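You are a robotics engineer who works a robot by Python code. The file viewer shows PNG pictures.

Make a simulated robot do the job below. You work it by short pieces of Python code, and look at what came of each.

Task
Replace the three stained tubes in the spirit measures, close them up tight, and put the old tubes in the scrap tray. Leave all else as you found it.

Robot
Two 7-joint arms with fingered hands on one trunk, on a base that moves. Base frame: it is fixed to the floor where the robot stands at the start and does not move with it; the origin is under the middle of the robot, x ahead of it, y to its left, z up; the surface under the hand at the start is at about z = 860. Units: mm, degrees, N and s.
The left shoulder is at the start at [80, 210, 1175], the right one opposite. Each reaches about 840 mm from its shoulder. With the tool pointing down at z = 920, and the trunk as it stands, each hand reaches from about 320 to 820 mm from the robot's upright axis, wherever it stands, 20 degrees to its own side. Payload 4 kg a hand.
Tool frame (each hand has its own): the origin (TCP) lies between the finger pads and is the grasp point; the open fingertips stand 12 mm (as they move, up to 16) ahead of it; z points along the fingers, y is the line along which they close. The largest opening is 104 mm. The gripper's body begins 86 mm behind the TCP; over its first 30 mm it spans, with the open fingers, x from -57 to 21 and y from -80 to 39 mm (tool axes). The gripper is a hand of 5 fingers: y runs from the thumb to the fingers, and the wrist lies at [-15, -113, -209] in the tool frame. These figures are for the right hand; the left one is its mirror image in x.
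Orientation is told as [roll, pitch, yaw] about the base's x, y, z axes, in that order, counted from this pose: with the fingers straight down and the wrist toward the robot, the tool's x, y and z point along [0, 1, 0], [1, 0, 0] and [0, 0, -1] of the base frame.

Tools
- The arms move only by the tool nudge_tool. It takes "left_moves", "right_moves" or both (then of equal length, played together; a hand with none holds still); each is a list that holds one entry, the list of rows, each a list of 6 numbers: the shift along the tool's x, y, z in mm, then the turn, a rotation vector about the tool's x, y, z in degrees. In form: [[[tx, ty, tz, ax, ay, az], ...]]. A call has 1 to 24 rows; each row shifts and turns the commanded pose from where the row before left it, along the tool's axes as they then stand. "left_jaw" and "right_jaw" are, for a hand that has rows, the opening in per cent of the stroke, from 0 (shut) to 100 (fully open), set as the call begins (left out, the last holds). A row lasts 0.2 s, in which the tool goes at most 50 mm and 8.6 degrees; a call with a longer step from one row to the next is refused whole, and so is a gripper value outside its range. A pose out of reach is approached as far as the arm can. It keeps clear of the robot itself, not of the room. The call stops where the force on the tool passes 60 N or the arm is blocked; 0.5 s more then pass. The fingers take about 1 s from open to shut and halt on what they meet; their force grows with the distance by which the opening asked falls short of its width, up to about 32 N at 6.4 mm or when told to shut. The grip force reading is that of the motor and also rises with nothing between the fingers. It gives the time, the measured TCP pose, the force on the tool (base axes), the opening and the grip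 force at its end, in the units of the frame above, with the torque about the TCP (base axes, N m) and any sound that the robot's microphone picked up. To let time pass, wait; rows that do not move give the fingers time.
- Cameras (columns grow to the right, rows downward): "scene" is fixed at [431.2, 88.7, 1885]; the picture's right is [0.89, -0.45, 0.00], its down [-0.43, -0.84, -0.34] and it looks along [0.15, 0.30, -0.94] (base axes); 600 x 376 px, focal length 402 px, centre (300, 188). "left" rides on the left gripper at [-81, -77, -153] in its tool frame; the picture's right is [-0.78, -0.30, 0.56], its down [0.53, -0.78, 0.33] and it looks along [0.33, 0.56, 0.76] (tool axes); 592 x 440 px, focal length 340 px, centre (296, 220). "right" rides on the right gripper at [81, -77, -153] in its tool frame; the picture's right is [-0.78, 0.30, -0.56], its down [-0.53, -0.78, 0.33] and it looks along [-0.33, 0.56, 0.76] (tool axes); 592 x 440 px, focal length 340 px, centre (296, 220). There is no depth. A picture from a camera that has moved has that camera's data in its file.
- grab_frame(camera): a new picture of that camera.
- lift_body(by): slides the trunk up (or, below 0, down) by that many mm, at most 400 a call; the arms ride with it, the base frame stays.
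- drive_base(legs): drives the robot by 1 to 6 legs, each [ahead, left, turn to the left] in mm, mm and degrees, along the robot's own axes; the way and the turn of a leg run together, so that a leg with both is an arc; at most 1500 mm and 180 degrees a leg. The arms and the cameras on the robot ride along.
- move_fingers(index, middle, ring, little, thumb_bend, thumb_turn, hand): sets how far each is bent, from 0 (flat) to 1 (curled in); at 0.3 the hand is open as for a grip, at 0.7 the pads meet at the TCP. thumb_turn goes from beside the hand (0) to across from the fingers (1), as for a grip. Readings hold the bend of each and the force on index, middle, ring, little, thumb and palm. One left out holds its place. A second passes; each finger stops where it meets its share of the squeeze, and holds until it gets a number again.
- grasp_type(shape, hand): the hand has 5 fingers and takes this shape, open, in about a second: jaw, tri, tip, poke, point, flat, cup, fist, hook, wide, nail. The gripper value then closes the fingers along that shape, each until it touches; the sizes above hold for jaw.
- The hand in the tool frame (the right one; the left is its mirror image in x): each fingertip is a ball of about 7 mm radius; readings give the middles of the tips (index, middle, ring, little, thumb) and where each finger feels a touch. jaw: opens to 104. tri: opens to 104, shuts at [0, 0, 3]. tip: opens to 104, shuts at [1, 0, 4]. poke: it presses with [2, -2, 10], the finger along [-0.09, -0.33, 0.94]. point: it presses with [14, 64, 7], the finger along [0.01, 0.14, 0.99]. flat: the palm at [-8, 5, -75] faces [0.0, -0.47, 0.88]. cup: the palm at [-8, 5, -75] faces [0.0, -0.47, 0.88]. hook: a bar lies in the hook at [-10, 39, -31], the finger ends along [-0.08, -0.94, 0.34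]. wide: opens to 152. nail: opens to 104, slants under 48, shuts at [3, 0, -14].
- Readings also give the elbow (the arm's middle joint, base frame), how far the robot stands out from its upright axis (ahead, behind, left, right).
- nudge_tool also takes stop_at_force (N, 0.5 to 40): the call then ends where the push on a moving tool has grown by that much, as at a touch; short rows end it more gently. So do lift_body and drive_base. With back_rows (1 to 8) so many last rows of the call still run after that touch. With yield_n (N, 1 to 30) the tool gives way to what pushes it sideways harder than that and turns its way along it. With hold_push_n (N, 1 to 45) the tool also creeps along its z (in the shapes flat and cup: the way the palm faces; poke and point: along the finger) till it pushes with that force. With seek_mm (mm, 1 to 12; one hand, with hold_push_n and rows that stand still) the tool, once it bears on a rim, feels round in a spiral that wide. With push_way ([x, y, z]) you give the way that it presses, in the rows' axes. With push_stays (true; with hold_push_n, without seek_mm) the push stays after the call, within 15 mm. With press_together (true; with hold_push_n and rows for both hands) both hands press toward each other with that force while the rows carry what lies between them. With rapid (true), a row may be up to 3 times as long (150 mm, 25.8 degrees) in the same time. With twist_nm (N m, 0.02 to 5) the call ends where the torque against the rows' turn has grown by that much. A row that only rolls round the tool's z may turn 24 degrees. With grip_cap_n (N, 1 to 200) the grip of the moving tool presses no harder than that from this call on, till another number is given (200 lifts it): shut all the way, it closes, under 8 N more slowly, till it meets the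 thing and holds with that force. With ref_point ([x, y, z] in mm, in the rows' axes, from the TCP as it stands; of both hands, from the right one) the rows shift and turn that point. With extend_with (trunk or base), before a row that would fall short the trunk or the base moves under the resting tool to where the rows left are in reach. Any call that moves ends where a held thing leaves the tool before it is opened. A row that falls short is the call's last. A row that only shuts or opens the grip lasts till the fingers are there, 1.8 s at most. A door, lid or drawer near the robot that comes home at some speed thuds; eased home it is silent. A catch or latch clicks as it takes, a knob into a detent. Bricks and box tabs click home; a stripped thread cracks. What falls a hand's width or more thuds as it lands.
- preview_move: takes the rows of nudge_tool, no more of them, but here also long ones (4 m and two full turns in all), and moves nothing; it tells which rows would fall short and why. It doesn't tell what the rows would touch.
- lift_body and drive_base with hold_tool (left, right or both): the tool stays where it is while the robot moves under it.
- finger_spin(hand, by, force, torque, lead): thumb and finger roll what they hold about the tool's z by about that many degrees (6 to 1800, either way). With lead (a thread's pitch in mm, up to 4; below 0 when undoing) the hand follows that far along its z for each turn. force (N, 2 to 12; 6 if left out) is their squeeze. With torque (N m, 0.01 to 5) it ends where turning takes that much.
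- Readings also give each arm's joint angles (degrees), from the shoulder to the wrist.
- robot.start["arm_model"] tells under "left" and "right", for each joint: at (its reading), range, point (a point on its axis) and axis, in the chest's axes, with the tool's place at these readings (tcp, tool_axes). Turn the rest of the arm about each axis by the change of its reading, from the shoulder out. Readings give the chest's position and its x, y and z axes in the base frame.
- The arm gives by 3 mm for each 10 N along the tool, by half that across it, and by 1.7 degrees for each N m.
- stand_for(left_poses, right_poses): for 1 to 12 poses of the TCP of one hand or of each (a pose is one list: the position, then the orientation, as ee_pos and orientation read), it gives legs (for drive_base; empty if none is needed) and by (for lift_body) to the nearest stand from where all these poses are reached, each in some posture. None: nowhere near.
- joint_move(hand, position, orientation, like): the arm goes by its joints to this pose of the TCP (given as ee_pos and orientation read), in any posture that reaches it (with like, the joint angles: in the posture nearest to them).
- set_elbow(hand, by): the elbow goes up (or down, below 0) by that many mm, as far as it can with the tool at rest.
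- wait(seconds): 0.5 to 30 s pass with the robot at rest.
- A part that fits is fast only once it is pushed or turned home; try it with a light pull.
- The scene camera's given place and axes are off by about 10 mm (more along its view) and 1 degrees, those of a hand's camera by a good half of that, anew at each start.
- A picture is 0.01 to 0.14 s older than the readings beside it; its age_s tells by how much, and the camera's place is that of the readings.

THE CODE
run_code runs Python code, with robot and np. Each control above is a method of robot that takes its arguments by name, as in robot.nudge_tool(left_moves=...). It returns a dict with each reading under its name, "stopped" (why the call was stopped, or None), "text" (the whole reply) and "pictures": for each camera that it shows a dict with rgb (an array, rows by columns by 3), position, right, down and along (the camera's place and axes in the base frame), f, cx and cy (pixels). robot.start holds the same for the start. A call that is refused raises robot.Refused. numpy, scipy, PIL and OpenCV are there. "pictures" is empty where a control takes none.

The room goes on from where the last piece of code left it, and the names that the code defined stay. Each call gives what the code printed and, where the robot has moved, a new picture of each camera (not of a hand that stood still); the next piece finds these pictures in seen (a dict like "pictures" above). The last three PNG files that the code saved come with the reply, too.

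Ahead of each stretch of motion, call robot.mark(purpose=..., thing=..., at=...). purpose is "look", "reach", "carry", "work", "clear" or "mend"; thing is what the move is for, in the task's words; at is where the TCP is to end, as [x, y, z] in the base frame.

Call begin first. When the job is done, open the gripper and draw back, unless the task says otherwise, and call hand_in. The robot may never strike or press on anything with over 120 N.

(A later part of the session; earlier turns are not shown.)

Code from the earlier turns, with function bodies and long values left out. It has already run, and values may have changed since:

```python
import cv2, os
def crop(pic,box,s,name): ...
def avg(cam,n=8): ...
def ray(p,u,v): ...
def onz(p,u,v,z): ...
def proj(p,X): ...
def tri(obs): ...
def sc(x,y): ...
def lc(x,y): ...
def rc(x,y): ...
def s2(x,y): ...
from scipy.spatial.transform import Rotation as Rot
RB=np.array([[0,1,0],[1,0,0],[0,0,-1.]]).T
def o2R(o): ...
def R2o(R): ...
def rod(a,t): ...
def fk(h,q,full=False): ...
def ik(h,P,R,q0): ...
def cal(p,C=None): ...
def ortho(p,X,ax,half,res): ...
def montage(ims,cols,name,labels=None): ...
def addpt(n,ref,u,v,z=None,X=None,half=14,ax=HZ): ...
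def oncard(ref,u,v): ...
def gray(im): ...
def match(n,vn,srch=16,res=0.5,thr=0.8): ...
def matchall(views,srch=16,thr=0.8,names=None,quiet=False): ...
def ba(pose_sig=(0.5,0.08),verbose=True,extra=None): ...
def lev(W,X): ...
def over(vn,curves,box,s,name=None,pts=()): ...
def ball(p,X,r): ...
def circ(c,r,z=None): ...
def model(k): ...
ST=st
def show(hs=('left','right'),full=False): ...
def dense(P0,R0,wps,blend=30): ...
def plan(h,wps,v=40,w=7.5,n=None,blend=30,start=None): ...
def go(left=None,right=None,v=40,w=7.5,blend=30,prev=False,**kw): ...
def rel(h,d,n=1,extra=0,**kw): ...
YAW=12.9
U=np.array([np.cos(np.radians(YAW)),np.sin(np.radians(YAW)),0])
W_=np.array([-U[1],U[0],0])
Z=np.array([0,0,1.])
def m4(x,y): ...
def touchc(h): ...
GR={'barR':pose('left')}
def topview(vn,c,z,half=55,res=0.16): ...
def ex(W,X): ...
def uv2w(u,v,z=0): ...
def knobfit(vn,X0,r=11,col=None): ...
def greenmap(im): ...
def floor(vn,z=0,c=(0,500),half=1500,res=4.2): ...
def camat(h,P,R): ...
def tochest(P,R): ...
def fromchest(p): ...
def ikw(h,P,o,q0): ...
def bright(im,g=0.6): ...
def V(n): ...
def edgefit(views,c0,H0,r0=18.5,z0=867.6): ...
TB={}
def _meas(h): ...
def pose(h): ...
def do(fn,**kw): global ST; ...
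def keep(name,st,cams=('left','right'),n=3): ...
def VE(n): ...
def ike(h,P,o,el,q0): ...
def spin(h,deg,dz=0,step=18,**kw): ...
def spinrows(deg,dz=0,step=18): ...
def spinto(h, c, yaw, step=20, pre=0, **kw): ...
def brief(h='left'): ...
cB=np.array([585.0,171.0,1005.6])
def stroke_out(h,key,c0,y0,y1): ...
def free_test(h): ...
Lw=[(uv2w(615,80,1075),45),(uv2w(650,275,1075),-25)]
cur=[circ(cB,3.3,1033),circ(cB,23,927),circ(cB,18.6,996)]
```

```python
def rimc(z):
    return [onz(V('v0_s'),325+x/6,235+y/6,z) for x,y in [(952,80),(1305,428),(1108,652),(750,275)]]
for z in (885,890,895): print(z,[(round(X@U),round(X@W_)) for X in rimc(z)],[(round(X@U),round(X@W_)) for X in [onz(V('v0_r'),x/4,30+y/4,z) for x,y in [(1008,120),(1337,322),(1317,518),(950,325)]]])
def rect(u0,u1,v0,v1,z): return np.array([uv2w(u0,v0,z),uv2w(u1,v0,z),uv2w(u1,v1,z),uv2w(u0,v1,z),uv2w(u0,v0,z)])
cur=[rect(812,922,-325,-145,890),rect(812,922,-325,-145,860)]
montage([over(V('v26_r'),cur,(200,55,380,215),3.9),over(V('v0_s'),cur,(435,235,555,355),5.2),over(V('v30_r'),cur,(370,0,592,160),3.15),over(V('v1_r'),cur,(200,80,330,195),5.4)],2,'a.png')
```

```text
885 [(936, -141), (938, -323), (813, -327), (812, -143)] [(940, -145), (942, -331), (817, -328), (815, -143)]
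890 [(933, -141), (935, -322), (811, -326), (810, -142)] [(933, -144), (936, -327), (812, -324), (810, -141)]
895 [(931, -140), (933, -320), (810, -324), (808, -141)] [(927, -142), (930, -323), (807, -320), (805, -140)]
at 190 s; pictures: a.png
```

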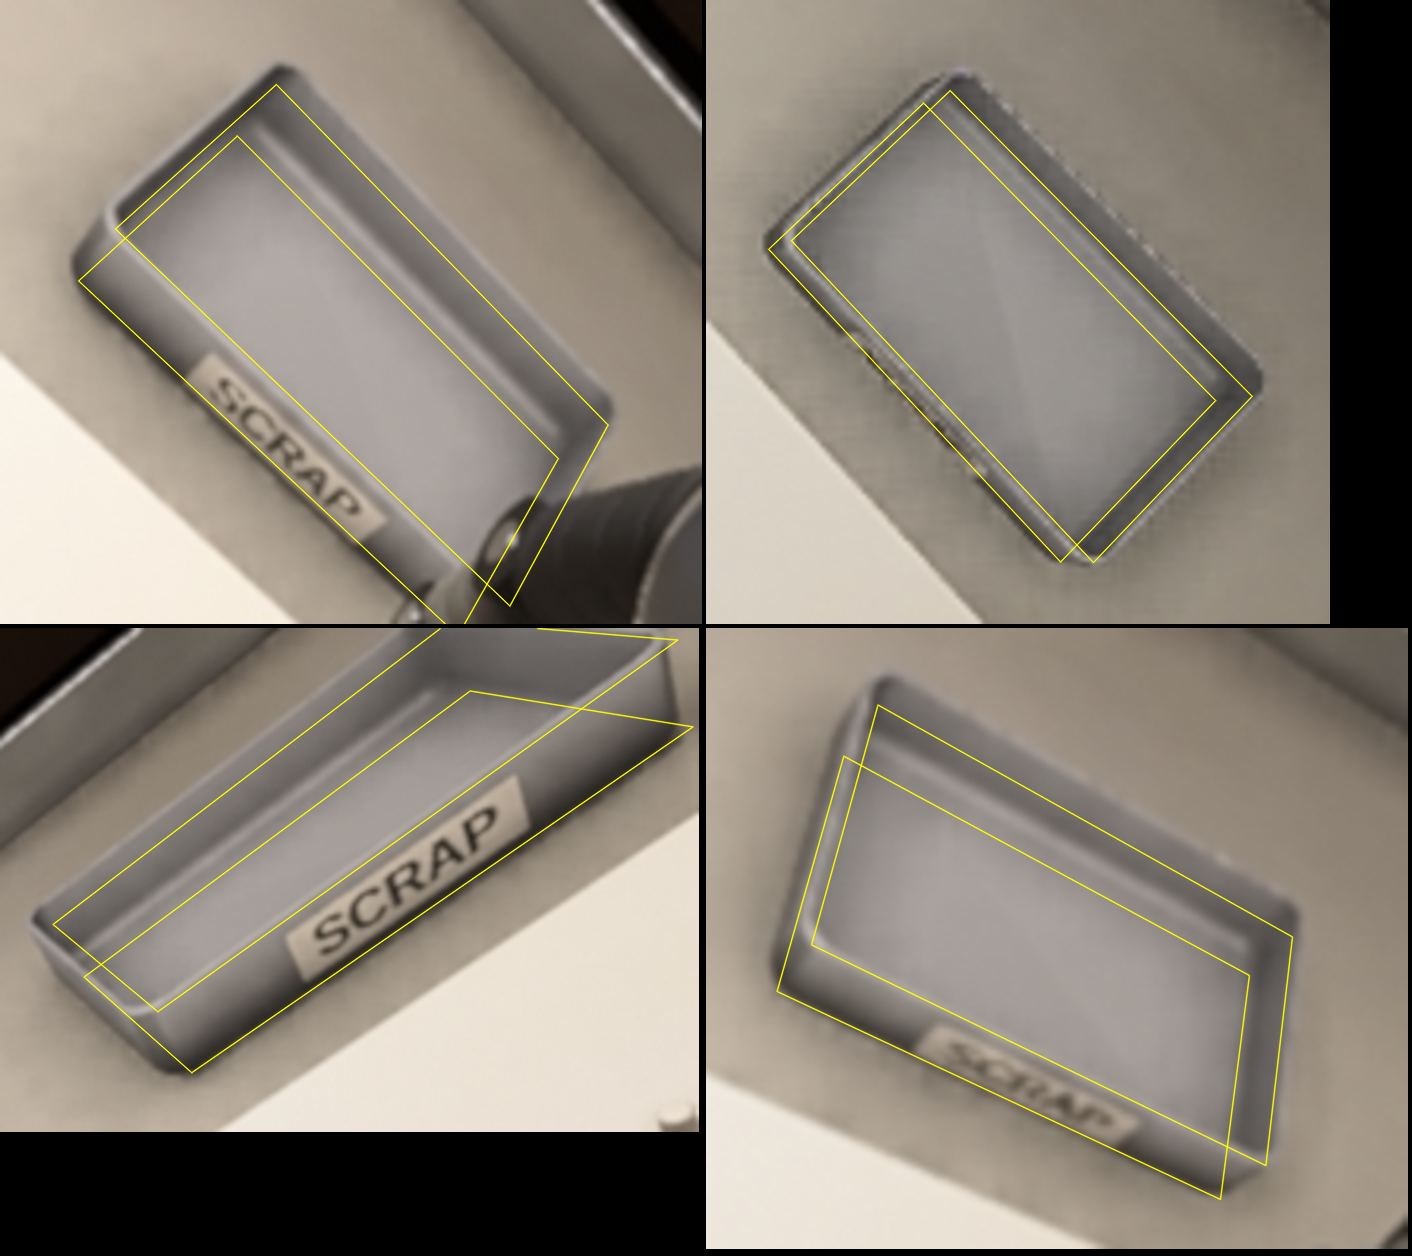

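```python
P,R=pose('right')
ax=R.T@Z;print(ax)
RT=Rot.from_euler('z',YAW,degrees=True).as_matrix()@Rot.from_euler('x',-15,degrees=True).as_matrix()@RB
print(RT@ax)
T1=uv2w(864,-267,0)
lift=plan('right',[(P+Z*122,R)],v=25)
Rw=[(P+Z*135+np.array([40,-50,0]),R),(uv2w(780,-200,1040),np.array([20,0,0])),(T1+Z*960,RT),(T1+Z*900,RT)]
rows=plan('right',Rw,start=(P+Z*122,R),v=42,w=8);print(len(lift),len(rows))
allr=plan('right',[(P+Z*122,R)],v=200,n=1)+rows
print(robot.preview_move(right_moves=[allr[:24]])['text'])
```

```text
[ 9.66044496e-01  1.61873494e-04 -2.58375705e-01]
[-2.23092302e-01  9.74797217e-01 -4.58947569e-04]
7 16
every row is in reach
right fingertips at the last pose, as now bent (base frame): [[920.0, -55.0, 895.0], [923.0, -72.0, 900.0], [898.0, -75.0, 972.0], [900.0, -86.0, 980.0], [878.0, -72.0, 898.0]]
at 190 s; pictures: scene
```

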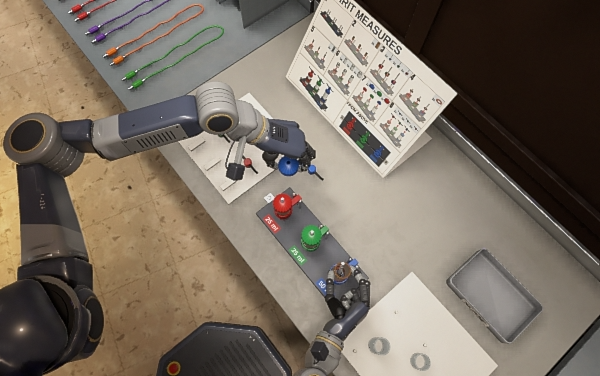

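```python
robot.mark(purpose='carry',thing='stained tube of the 50 ml measure',at=list(T1+Z*885))
rel('right',[0,0,12],n=3,stop_at_force=5,grip_cap_n=12);brief('right')
assert not ST['stopped']
go(right=[(P+Z*122,R)],v=26);show(('right',),True)
keep('v55',ST)
cur=[circ(cB,3.3,1033),circ(cB,23,927)]
montage([bright(over(VE('v55_l'),cur,(470,0,592,150),4.7),0.8),bright(over(V('v55_r'),cur,(200,200,440,440),2.9),0.7)],2,'a.png')
```

```text
191.2 right [584.4, 166.3, 984.8] [75.0, 0.0, -17.2] F [-1.0, -0.8, -0.7] M [0.0, 0.02, 0.02] gap 28.0 g 11.7 tc [-1.2 -1.3] | None []
t 192.9 stopped: None
  right [585.4, 165.6, 1096.4] [75.0, 0.0, -17.2] F [1.1, -0.2, 0.0] M [-0.01, -0.02, -0.02] gap 28.1 grip 11.4 [7.1, 4.6, 0.0, 0.0, 11.3, 0.0]
   tips [[7.8, 19.9, 3.8], [-7.8, 20.8, 4.2], [-24.9, -5.2, -65.8], [-37.4, -6.1, -71.1], [0.5, -24.2, 2.7]] q [-90.0, 69.5, 108.6, 118.7, 16.3, -55.3, -7.5] elb [141.4, 123.9, 1154.9]
   > left_touch: [[-7.7, 22.5, 5.9], [6.9, 23.2, 3.8], -, -, [0.0, -21.0, 3.2]]
   > right_touch: [[8.0, 14.4, 3.5], [-7.5, 15.1, 5.6], -, -, [1.9, -19.5, 4.3]]
   > right joints allow a turn about the tool's z of: [10.0, -230.0]
at 193 s; pictures: scene, right, a.png
```

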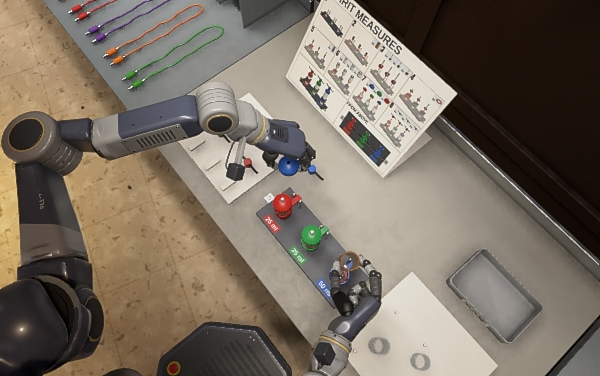

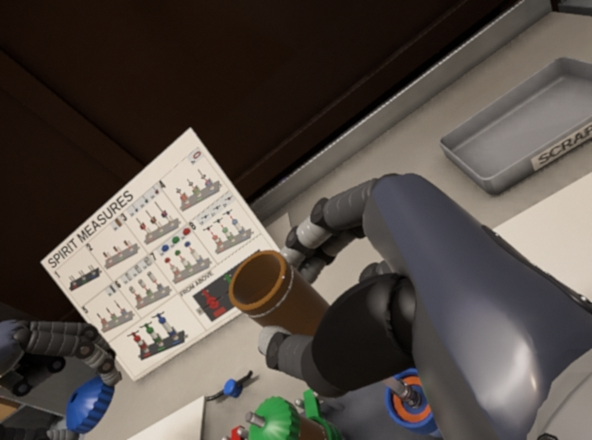

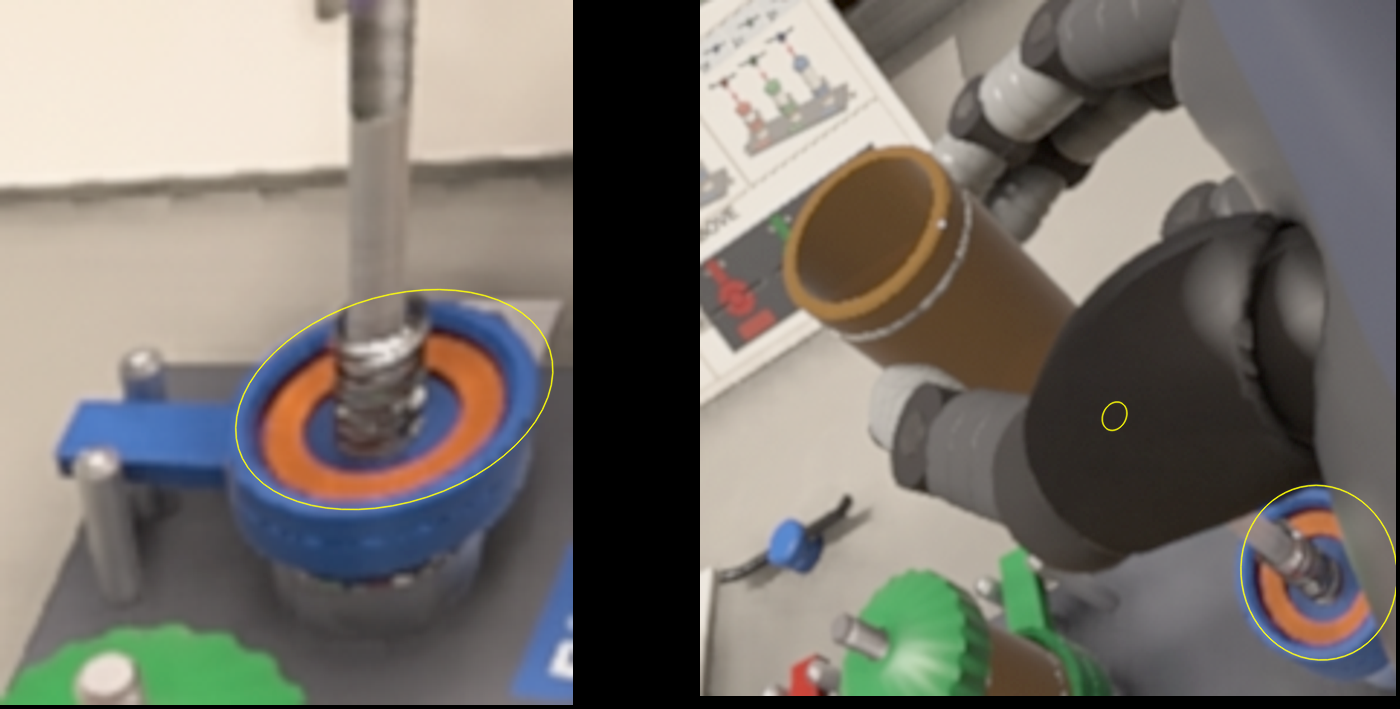

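```python
P,R=pose('right')
Rw=[(P+Z*13+np.array([40,-50,0]),R),(uv2w(780,-200,1040),np.array([20,0,0])),(T1+Z*965,RT),(T1+Z*915,RT)]
go(right=Rw,v=42,w=8);show(('right',),True)
keep('v56',ST,('right','left'))
cur=[rect(813,930,-320,-145,893),rect(813,930,-320,-145,863)]
bright(over(V('v56_r'),cur,(100,60,500,440),3,'a.png'),0.8);
```

```text
t 197.1 stopped: None
  right [901.9, -67.0, 916.1] [-14.9, -0.2, 12.6] F [0.6, 0.2, 0.1] M [-0.01, 0.03, -0.02] gap 28.1 grip 11.6 [6.1, 4.6, 0.0, 0.0, 10.7, 0.0]
   tips [[7.8, 19.9, 3.8], [-7.8, 20.8, 4.2], [-24.9, -5.2, -65.8], [-37.4, -6.1, -71.1], [0.5, -24.2, 2.7]] q [-4.6, 68.5, 42.1, 22.4, -46.1, -46.3, -12.1] elb [479.4, -57.6, 1131.6]
   > left_touch: [[-8.2, 23.2, 4.3], [6.9, 22.8, 4.4], -, -, [0.0, -21.8, 2.8]]
   > right_touch: [[8.2, 16.6, 3.5], [-8.0, 15.0, 5.6], -, -, [0.8, -19.4, 4.0]]
   > right joints allow a turn about the tool's z of: [30.0, -20.0]
at 197 s; pictures: scene, right, a.png
```

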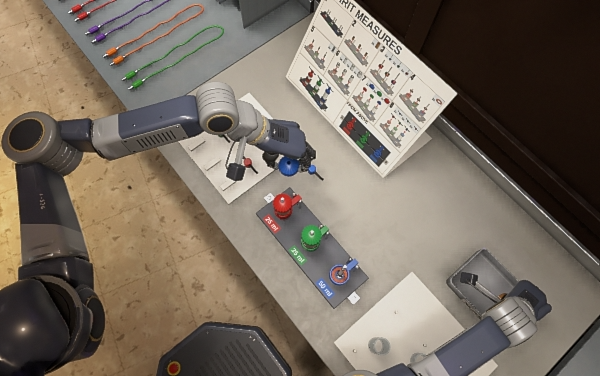

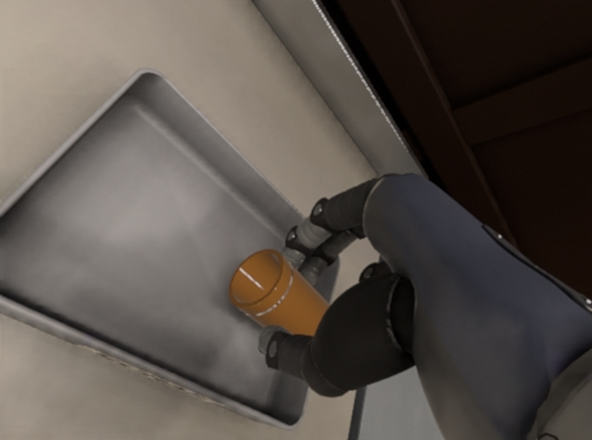

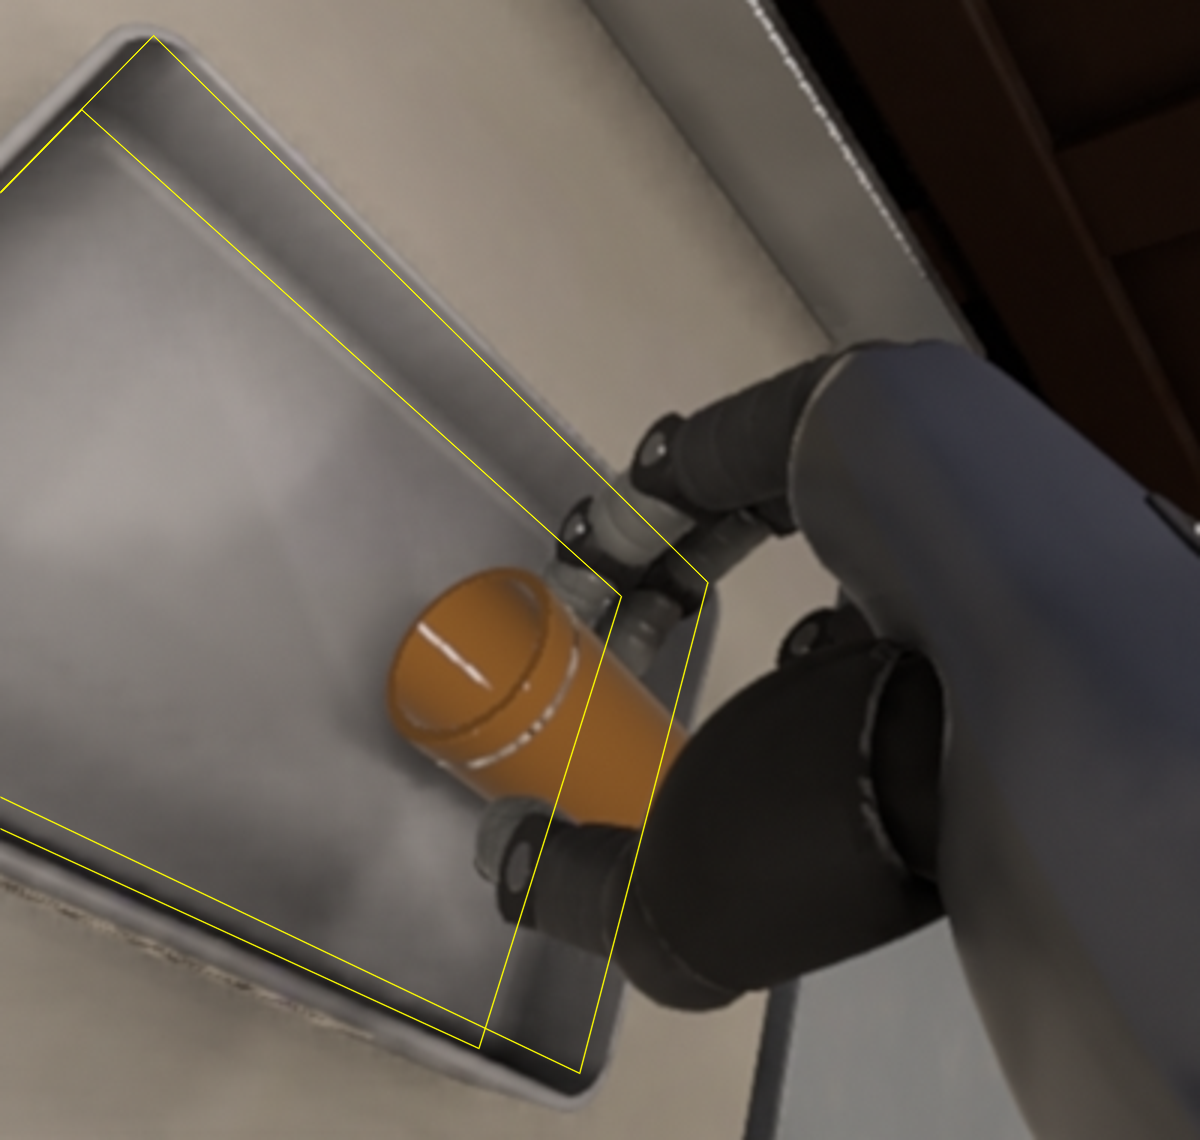

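```python
rel('right',[0,0,-20],n=3);
rel('right',[0,0,-17],n=5,stop_at_force=2.5);brief('right')
robot.mark(purpose='clear',thing='stained tube of the 50 ml measure',at=list(T1+Z*960))
if ST['stopped']:
    do('nudge_tool',right_moves=[[[0]*6]*2],right_jaw=50);brief('right')
keep('v57',ST,('right',))
tB=TB['B'][:2]
ims=[];
for v in ('v29_r','v30_r','v31_r'): pass
TB2={n:edgefit(['v0_r','v1_r','v14_r','v26_r','v20_r'],TB[n][:2],TB[n][2]) for n in TB};print(TB2)
```

```text
199.8 right [903.3, -67.9, 887.7] [-15.0, -0.2, 12.6] F [-0.2, 0.3, 0.7] M [-0.05, 0.02, 0.05] gap 28.2 g 12.0 tc [-1.2 -1.3] | stopped in row 5 (right hand): the force on the tool changed by as much as  []
201.4 right [901.8, -66.2, 887.9] [-14.9, -0.2, 12.6] F [0.0, -0.9, -0.5] M [0.03, 0.02, -0.01] gap 51.8 g 0.0 tc [ 2.2 -0.1] | None []
{'B': (array([592.6,  -5.5,  69.2,  17.9]), np.float64(-111.3)), 'R': (array([662.1, -78. ,  31.9,  18. ]), np.float64(-126.9)), 'G': (array([ 588.5, -105. ,   46.7,   18.3]), np.float64(-118.1))}
at 201 s; pictures: scene, right
```

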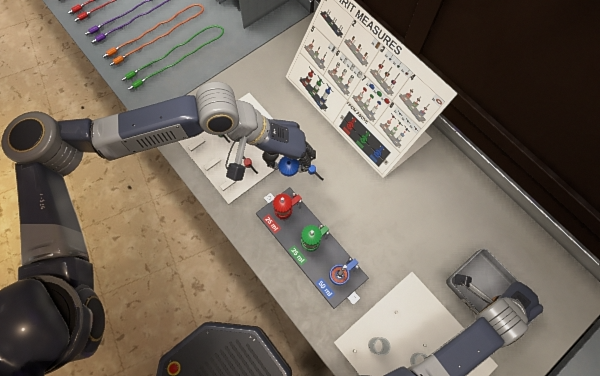

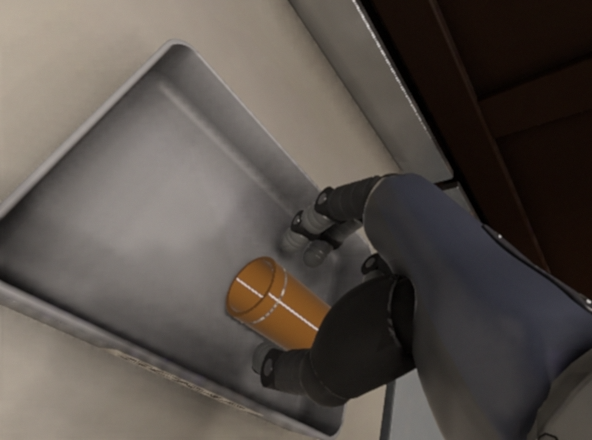

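```python
YR=30.
tB=np.array([592.6,-5.5,937.5])
robot.mark(purpose='reach',thing='new 50 ml tube',at=list(tB-Z*9))
P,R=pose('right')
Rw=[(P+Z*75,R),(tB+Z*75+np.array([60,-15,0]),YR-5),(tB+Z*24,YR)]
go(right=Rw,prev=True)
go(right=Rw,v=42,right_jaw=56);show(('right',),True)
keep('v58',ST,('right','left'))
cur=[circ(tB,18.5,937.5),circ(tB,18.5,867.7)]
bright(over(VE('v58_r'),cur,(180,200,400,420),5,'a.png'),0.8);
```

```text
12 every row is in reach
right fingertips at the last pose, as now bent (base frame): [[616.0, 18.0, 957.0], [625.0, 3.0, 958.0], [598.0, -31.0, 1018.0], [604.0, -42.0, 1025.0], [562.0, -23.0, 959.0]]
t 204.5 stopped: None
  right [592.8, -7.0, 961.1] [0.2, -0.1, 30.1] F [-1.0, -0.1, -1.0] M [-0.01, -0.01, -0.05] gap 58.3 grip 0.1 [0.0, 0.1, 0.0, 0.1, 0.0, 0.1]
   tips [[9.6, 35.6, 5.0], [-9.1, 36.6, 3.3], [-25.8, -7.4, -55.4], [-36.7, -8.1, -61.7], [0.4, -37.4, 3.1]] q [-54.0, 32.9, 66.0, 112.8, -9.6, -94.1, -38.0] elb [263.8, -1.0, 999.3]
   > left_touch: [[-6.9, 23.3, 3.5], [7.3, 23.7, 3.9], -, -, [0.2, -21.0, 3.3]]
   > right joints allow a turn about the tool's z of: [210.0, -40.0]
at 204 s; pictures: scene, right, a.png
```

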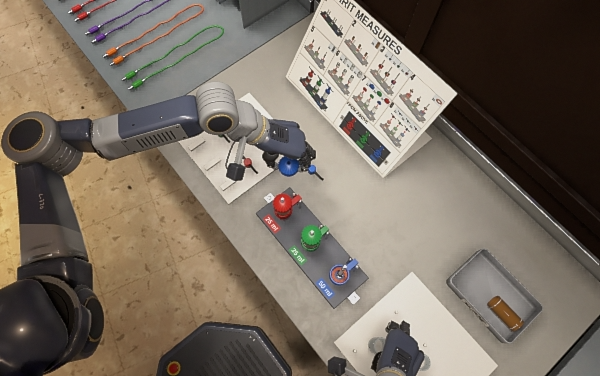

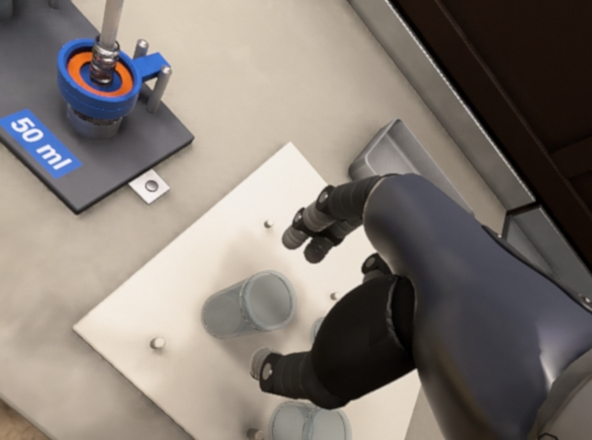

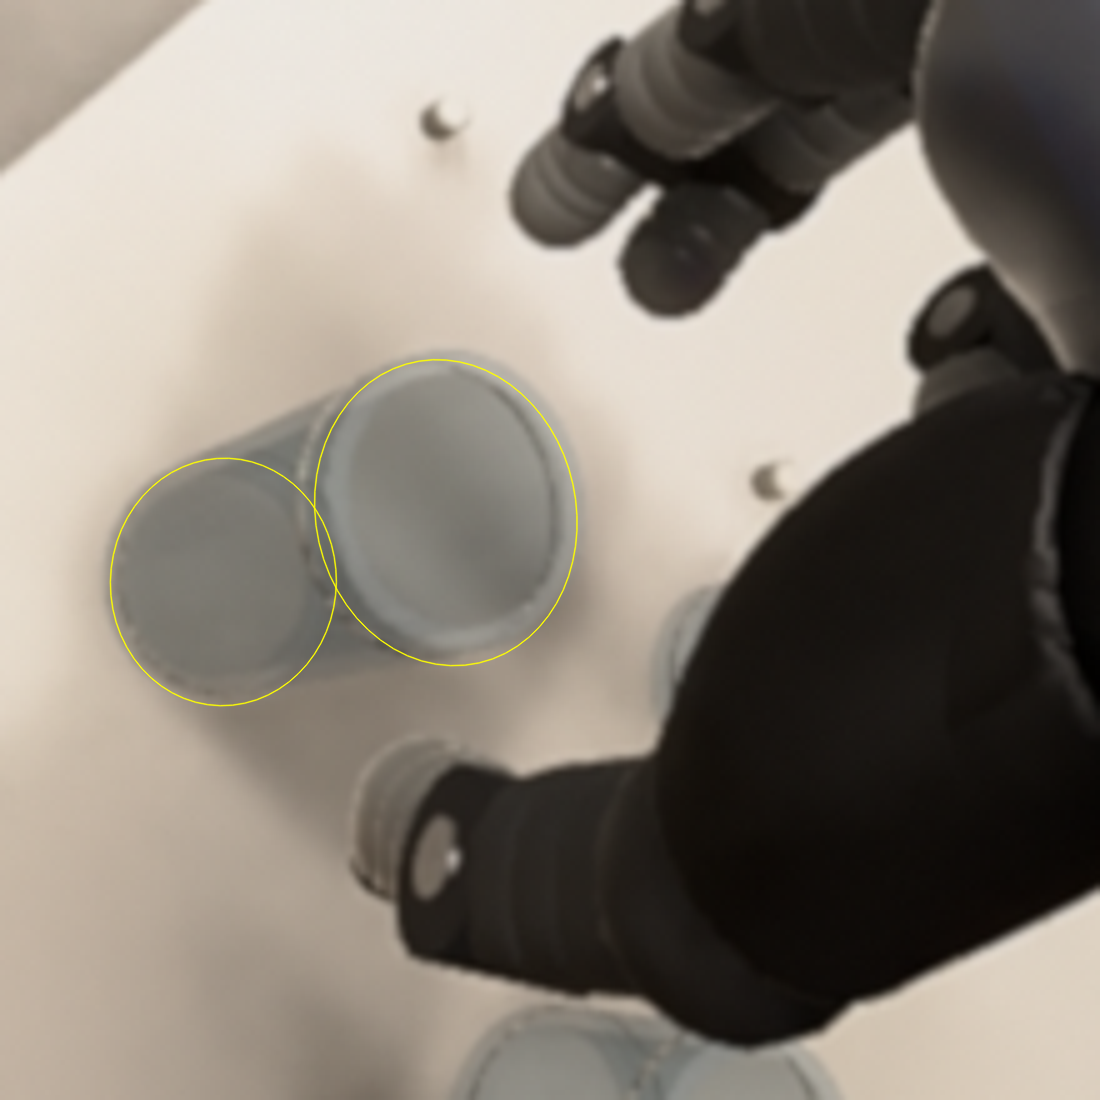

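```python
tB=np.array([593.2,-5.2,937.7])
go(right=[(tB-Z*11,YR)],v=16);brief('right')
do('nudge_tool',right_moves=[[[0]*6]*2],right_jaw=24,grip_cap_n=9);brief('right');print(ST['right_finger forces'])
GR['tubeB']=pose('right')
keep('v59',ST,('right',))
def ringfit(views,c0,z0,r0,colfn,rs=None):
    from scipy.ndimage import map_coordinates
    from scipy.optimize import minimize
    G=[(VE(v),cv2.GaussianBlur(colfn(V(v)['rgb'].astype(np.float32)),(0,0),0.6)) for v in views]
    def f(x):
        s=0
        for p,g in G:
            uv=proj(p,circ(x[:3],x[3]));s+=map_coordinates(g,[uv[:,1]-.5,uv[:,0]-.5],order=1,mode='constant').mean()
        return -s/len(G)
    x0=np.r_[c0[:2],z0,r0];r=minimize(f,x0,method='Nelder-Mead',options=dict(initial_simplex=np.vstack([x0,x0+np.diag([2,2,2,1])]),xatol=.02,fatol=.005))
    return r.x.round(1),round(r.fun,1)
org=lambda f:np.clip(f[...,0]-f[...,2]-40,0,None)*(f[...,1]>0.3*f[...,0])
sB,s=ringfit(['v56_l','v58_l','v58_r','v59_r'],cB,922,16,org);print(sB,s)
cur=[circ(sB,sB[3]),circ(sB,23,925.5),circ(sB,20,925.5),circ(sB,4,1033)]
montage([over(VE('v58_r'),cur,(40,0,190,150),4.6),over(VE('v58_l'),cur,(470,10,592,160),4.6),over(VE('v59_r'),[circ(tB,19,937.7),circ(tB,19,867.7)],(200,210,380,390),3.8),over(V('v0_s'),cur,(320,255,360,295),17)],2,'a.png')
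```

```text
205.6 right [591.0, -4.8, 927.0] [0.2, -0.1, 30.1] F [-0.2, 0.2, 0.5] M [0.01, 0.01, 0.01] gap 58.3 g 0.0 tc [-1.7 -0.1] | None []
207.3 right [591.0, -5.0, 927.1] [0.2, -0.1, 30.1] F [0.2, -1.0, 0.6] M [0.01, 0.01, 0.0] gap 30.9 g 9.9 tc [1.7 1. ] | None []
[4.3, 4.2, 0.0, 0.0, 8.2, 0.0]
[586.6 171.6 921.1  14.5] -104.5
at 207 s; pictures: scene, right, a.png
```

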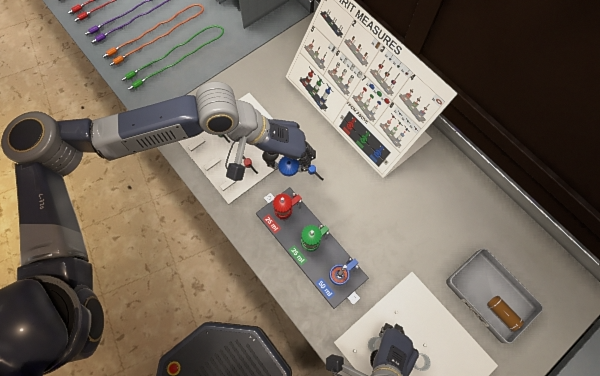

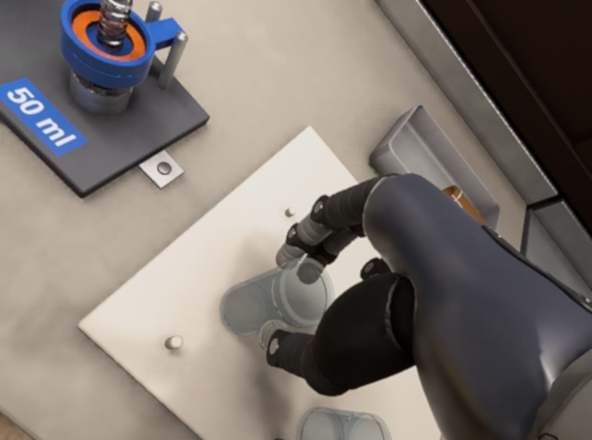

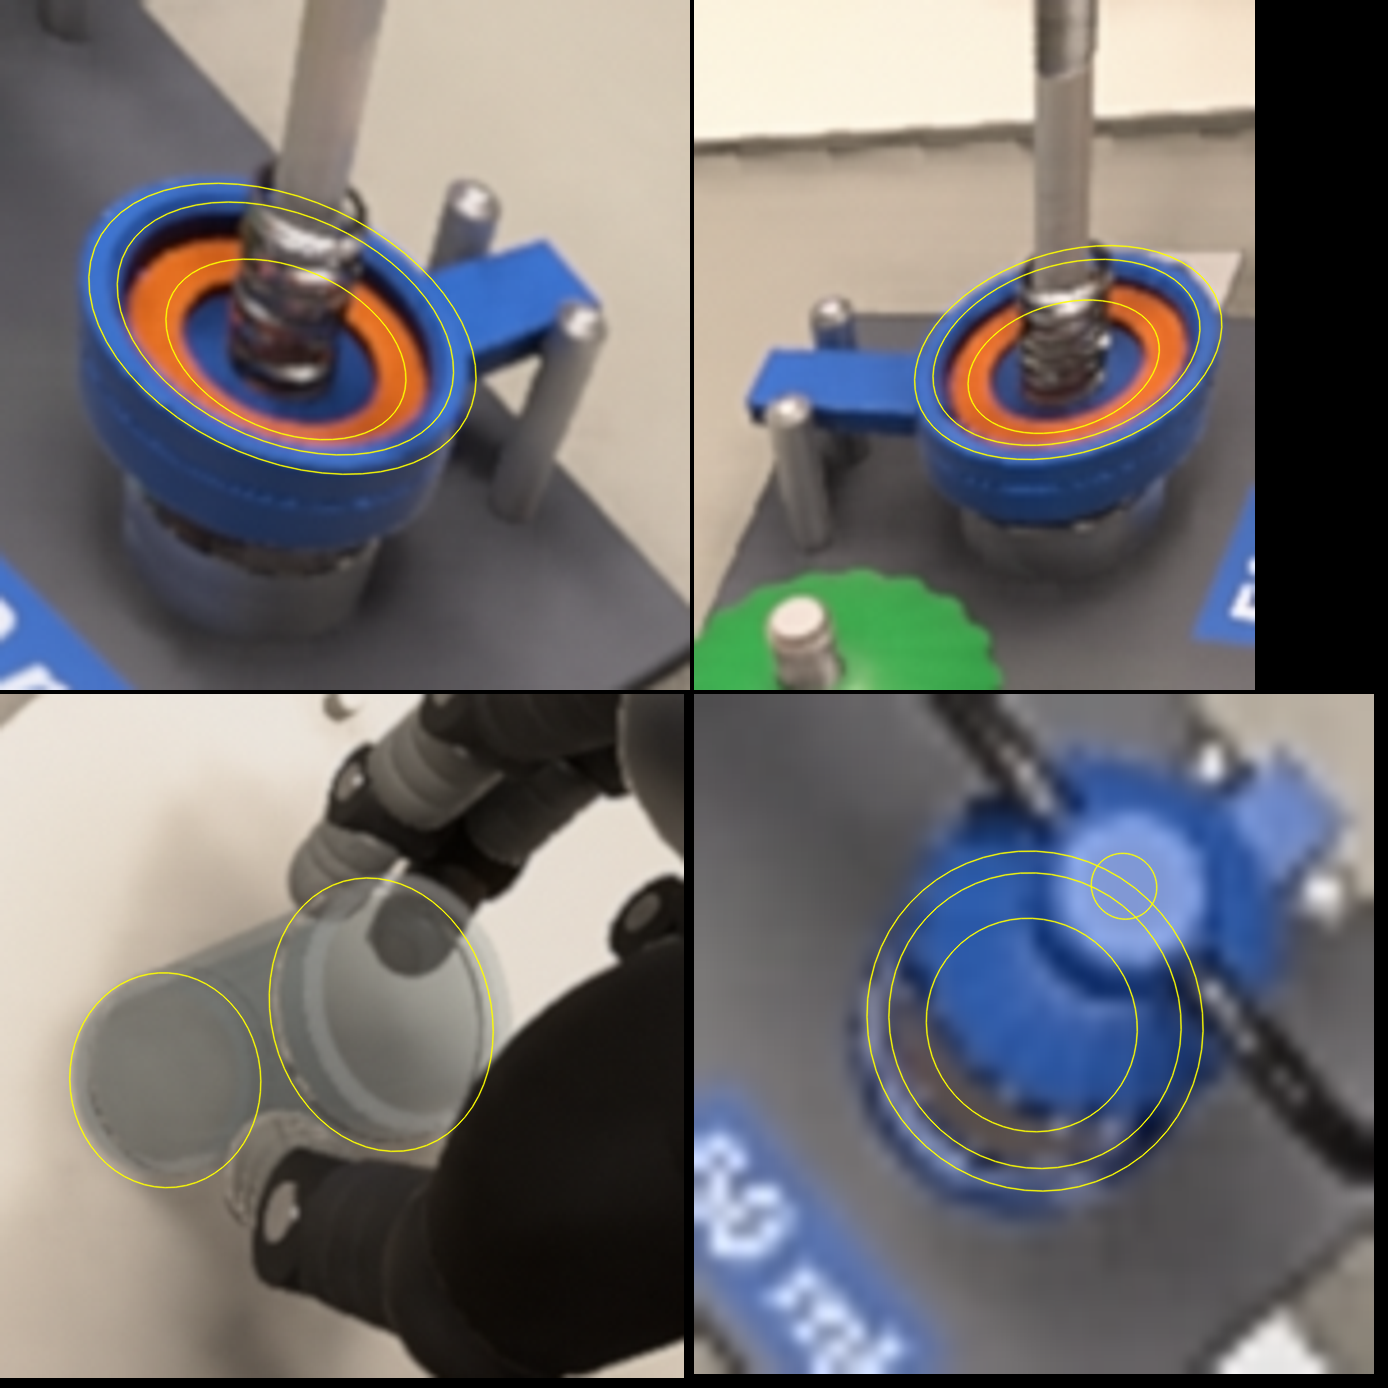

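```python
P,R=pose('right');off=P[2]-867.7;print(off)
robot.mark(purpose='carry',thing='new 50 ml tube',at=[586.5,171.5,921+off])
c=np.array([586.3,171.4,0])
Rw=[(P+Z*60,YR),(np.array([590,50,1085]),YR),(c+Z*(1052+off)-W_*25,YR),(c+Z*(1045+off),YR)]
go(right=Rw,prev=True,v=38)
go(right=Rw,v=38);show(('right',),True)
keep('v60',ST,('right','left','scene'))
p=VE('v60_r');Pe=p['P']
cur=[circ(Pe,18.5,Pe[2]-off),circ(Pe,18.5,Pe[2]-off+70),circ(sB,4,1033),circ(sB,23,925.5)]
bright(over(p,cur,(150,220,370,440),5,'a.png'),0.8);
```

```text
59.11975000000007
10 every row is in reach
right fingertips at the last pose, as now bent (base frame): [[600.0, 190.0, 1100.0], [608.0, 174.0, 1100.0], [592.0, 146.0, 1165.0], [598.0, 136.0, 1171.0], [566.0, 160.0, 1102.0]]
t 209.8 stopped: None
  right [586.0, 172.2, 1104.6] [0.0, 0.2, 30.1] F [0.2, -0.1, 0.4] M [0.01, 0.03, 0.01] gap 30.2 grip 9.2 [4.2, 4.4, 0.1, 0.1, 8.1, 0.0]
   tips [[9.1, 20.9, 3.4], [-9.0, 20.6, 3.6], [-24.9, -5.0, -64.8], [-37.0, -4.9, -70.4], [0.3, -21.3, 1.9]] q [-58.4, 60.1, 39.5, 95.6, -37.6, -100.8, -16.9] elb [289.8, 95.7, 1092.0]
   > left_touch: [[-6.8, 23.2, 4.1], [6.9, 23.0, 4.1], -, -, [0.4, -21.8, 2.4]]
   > right_touch: [[6.0, 17.1, 4.2], [-5.7, 17.6, 4.3], -, -, [0.0, -17.4, 1.8]]
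   > right joints allow a turn about the tool's z of: [120.0, -140.0]
at 210 s; pictures: scene, right, a.png
```

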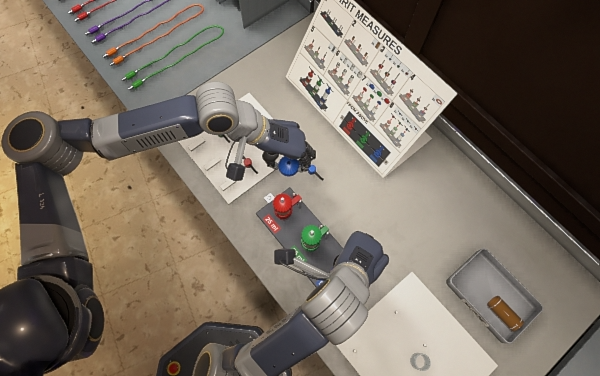

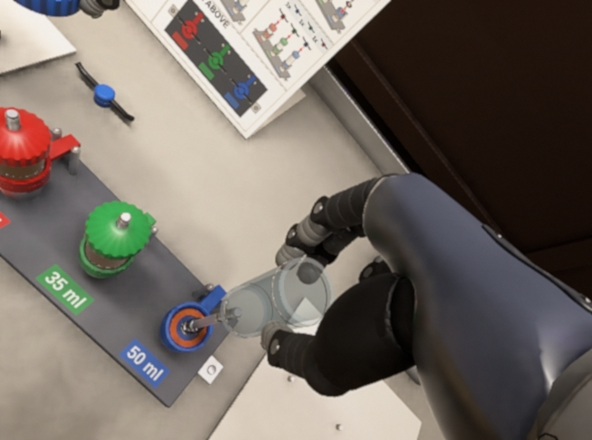

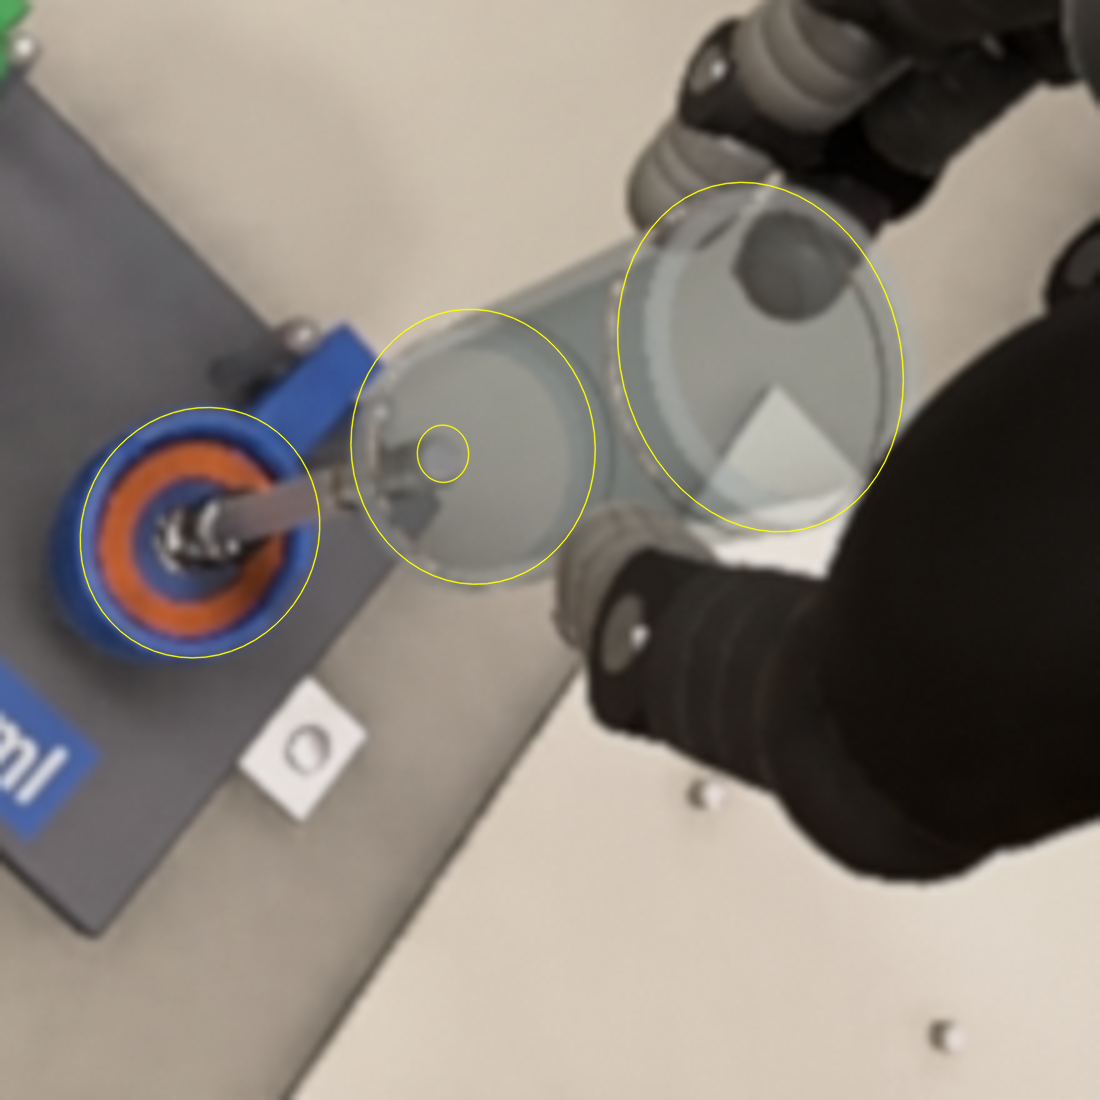

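```python
c2=c+o2R([0,0,YR])[:,0]*2.0
go(right=[(c2+Z*(931+off),YR)],v=24);brief('right')
keep('v61',ST,('right','left'))
p=VE('v61_r');Pe=p['P']
cur=[circ(sB,18.5,Pe[2]-off),circ(sB,23,925.5)]
montage([over(VE('v61_r'),cur,(200,260,310,370),6.4),over(VE('v61_l'),cur,(495,35,592,145),6.4)],2,'a.png')
montage([over(VE('v61_r'),[],(200,260,310,370),6.4),over(VE('v61_l'),[],(495,35,592,145),6.4)],2,'b.png')
```

```text
211.6 right [582.8, 172.8, 989.7] [0.0, 0.2, 30.1] F [0.4, 0.2, -0.4] M [-0.01, 0.01, 0.01] gap 30.2 g 8.6 tc [0.4 0.7] | None []
at 212 s; pictures: scene, right, a.png, b.png
```

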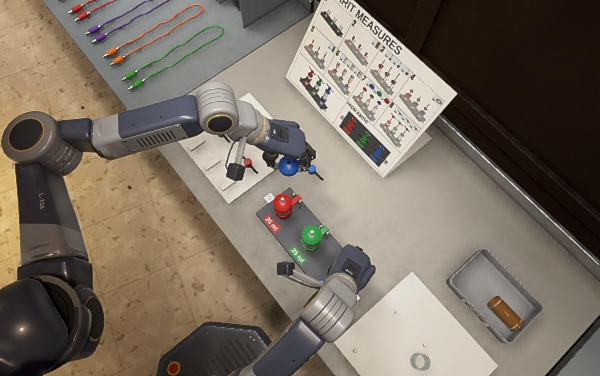

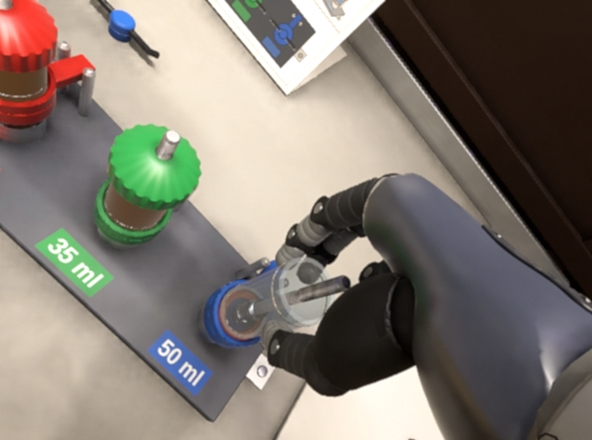

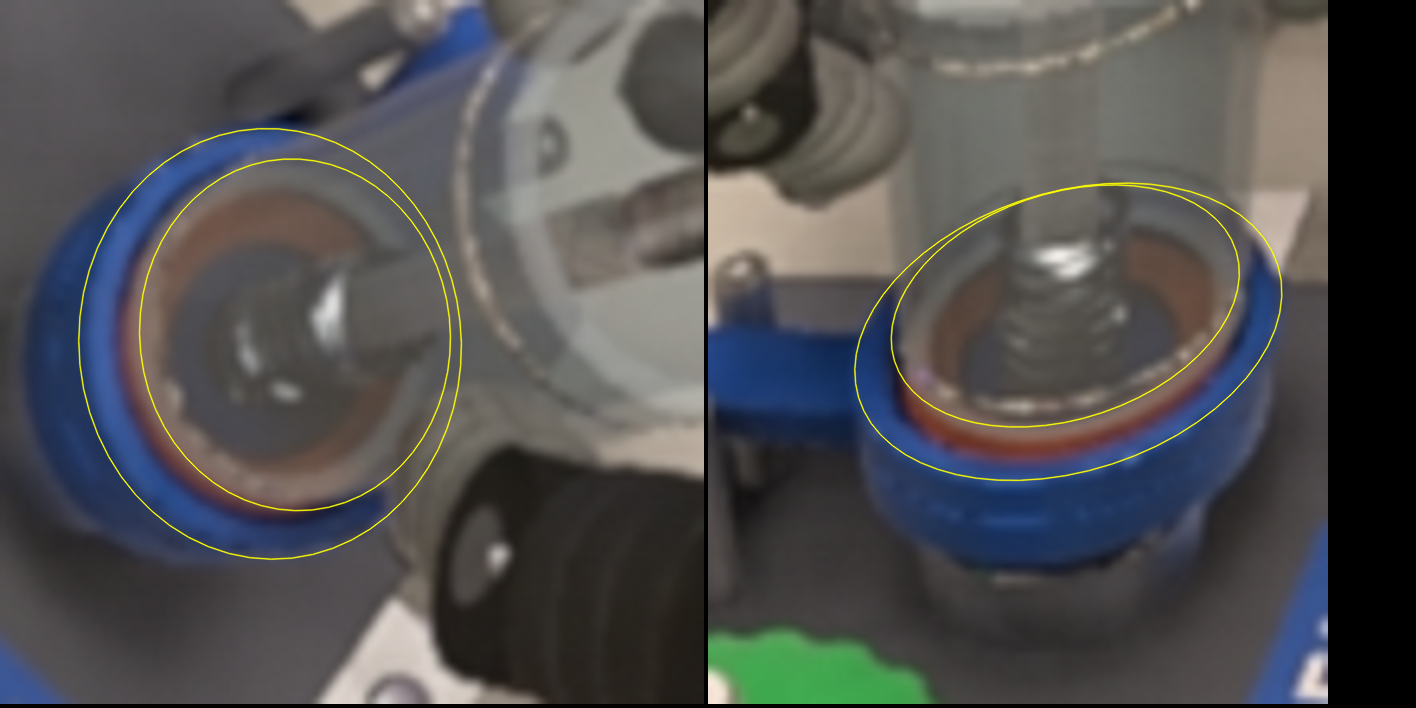

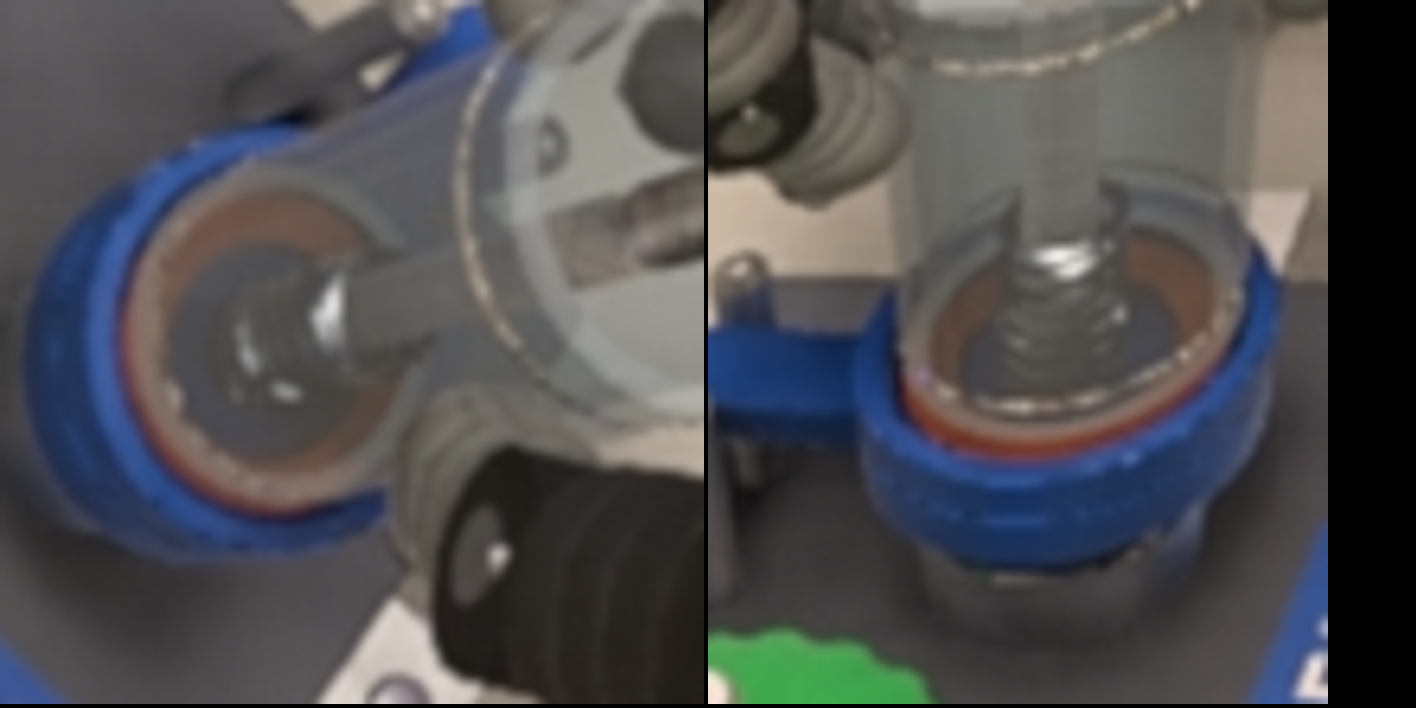

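```python
rel('right',[1.1,0,-3],n=2)
rel('right',[0,0,-10],n=6,stop_at_force=2.5);brief('right');print(pose('right')[0][2]-off)
keep('v62',ST,('right','left'))
montage([over(VE('v62_r'),[],(200,260,310,370),6.4),over(VE('v62_l'),[],(495,35,592,145),6.4)],2,'b.png')
```

```text
214.2 right [586.6, 172.9, 980.7] [0.0, 0.2, 30.1] F [0.0, -0.2, 0.9] M [0.0, -0.01, -0.02] gap 30.2 g 9.3 tc [0.4 0.7] | stopped in row 6 (right hand): the force on the tool changed by as much as  []
921.58025
at 214 s; pictures: scene, right, b.png
```

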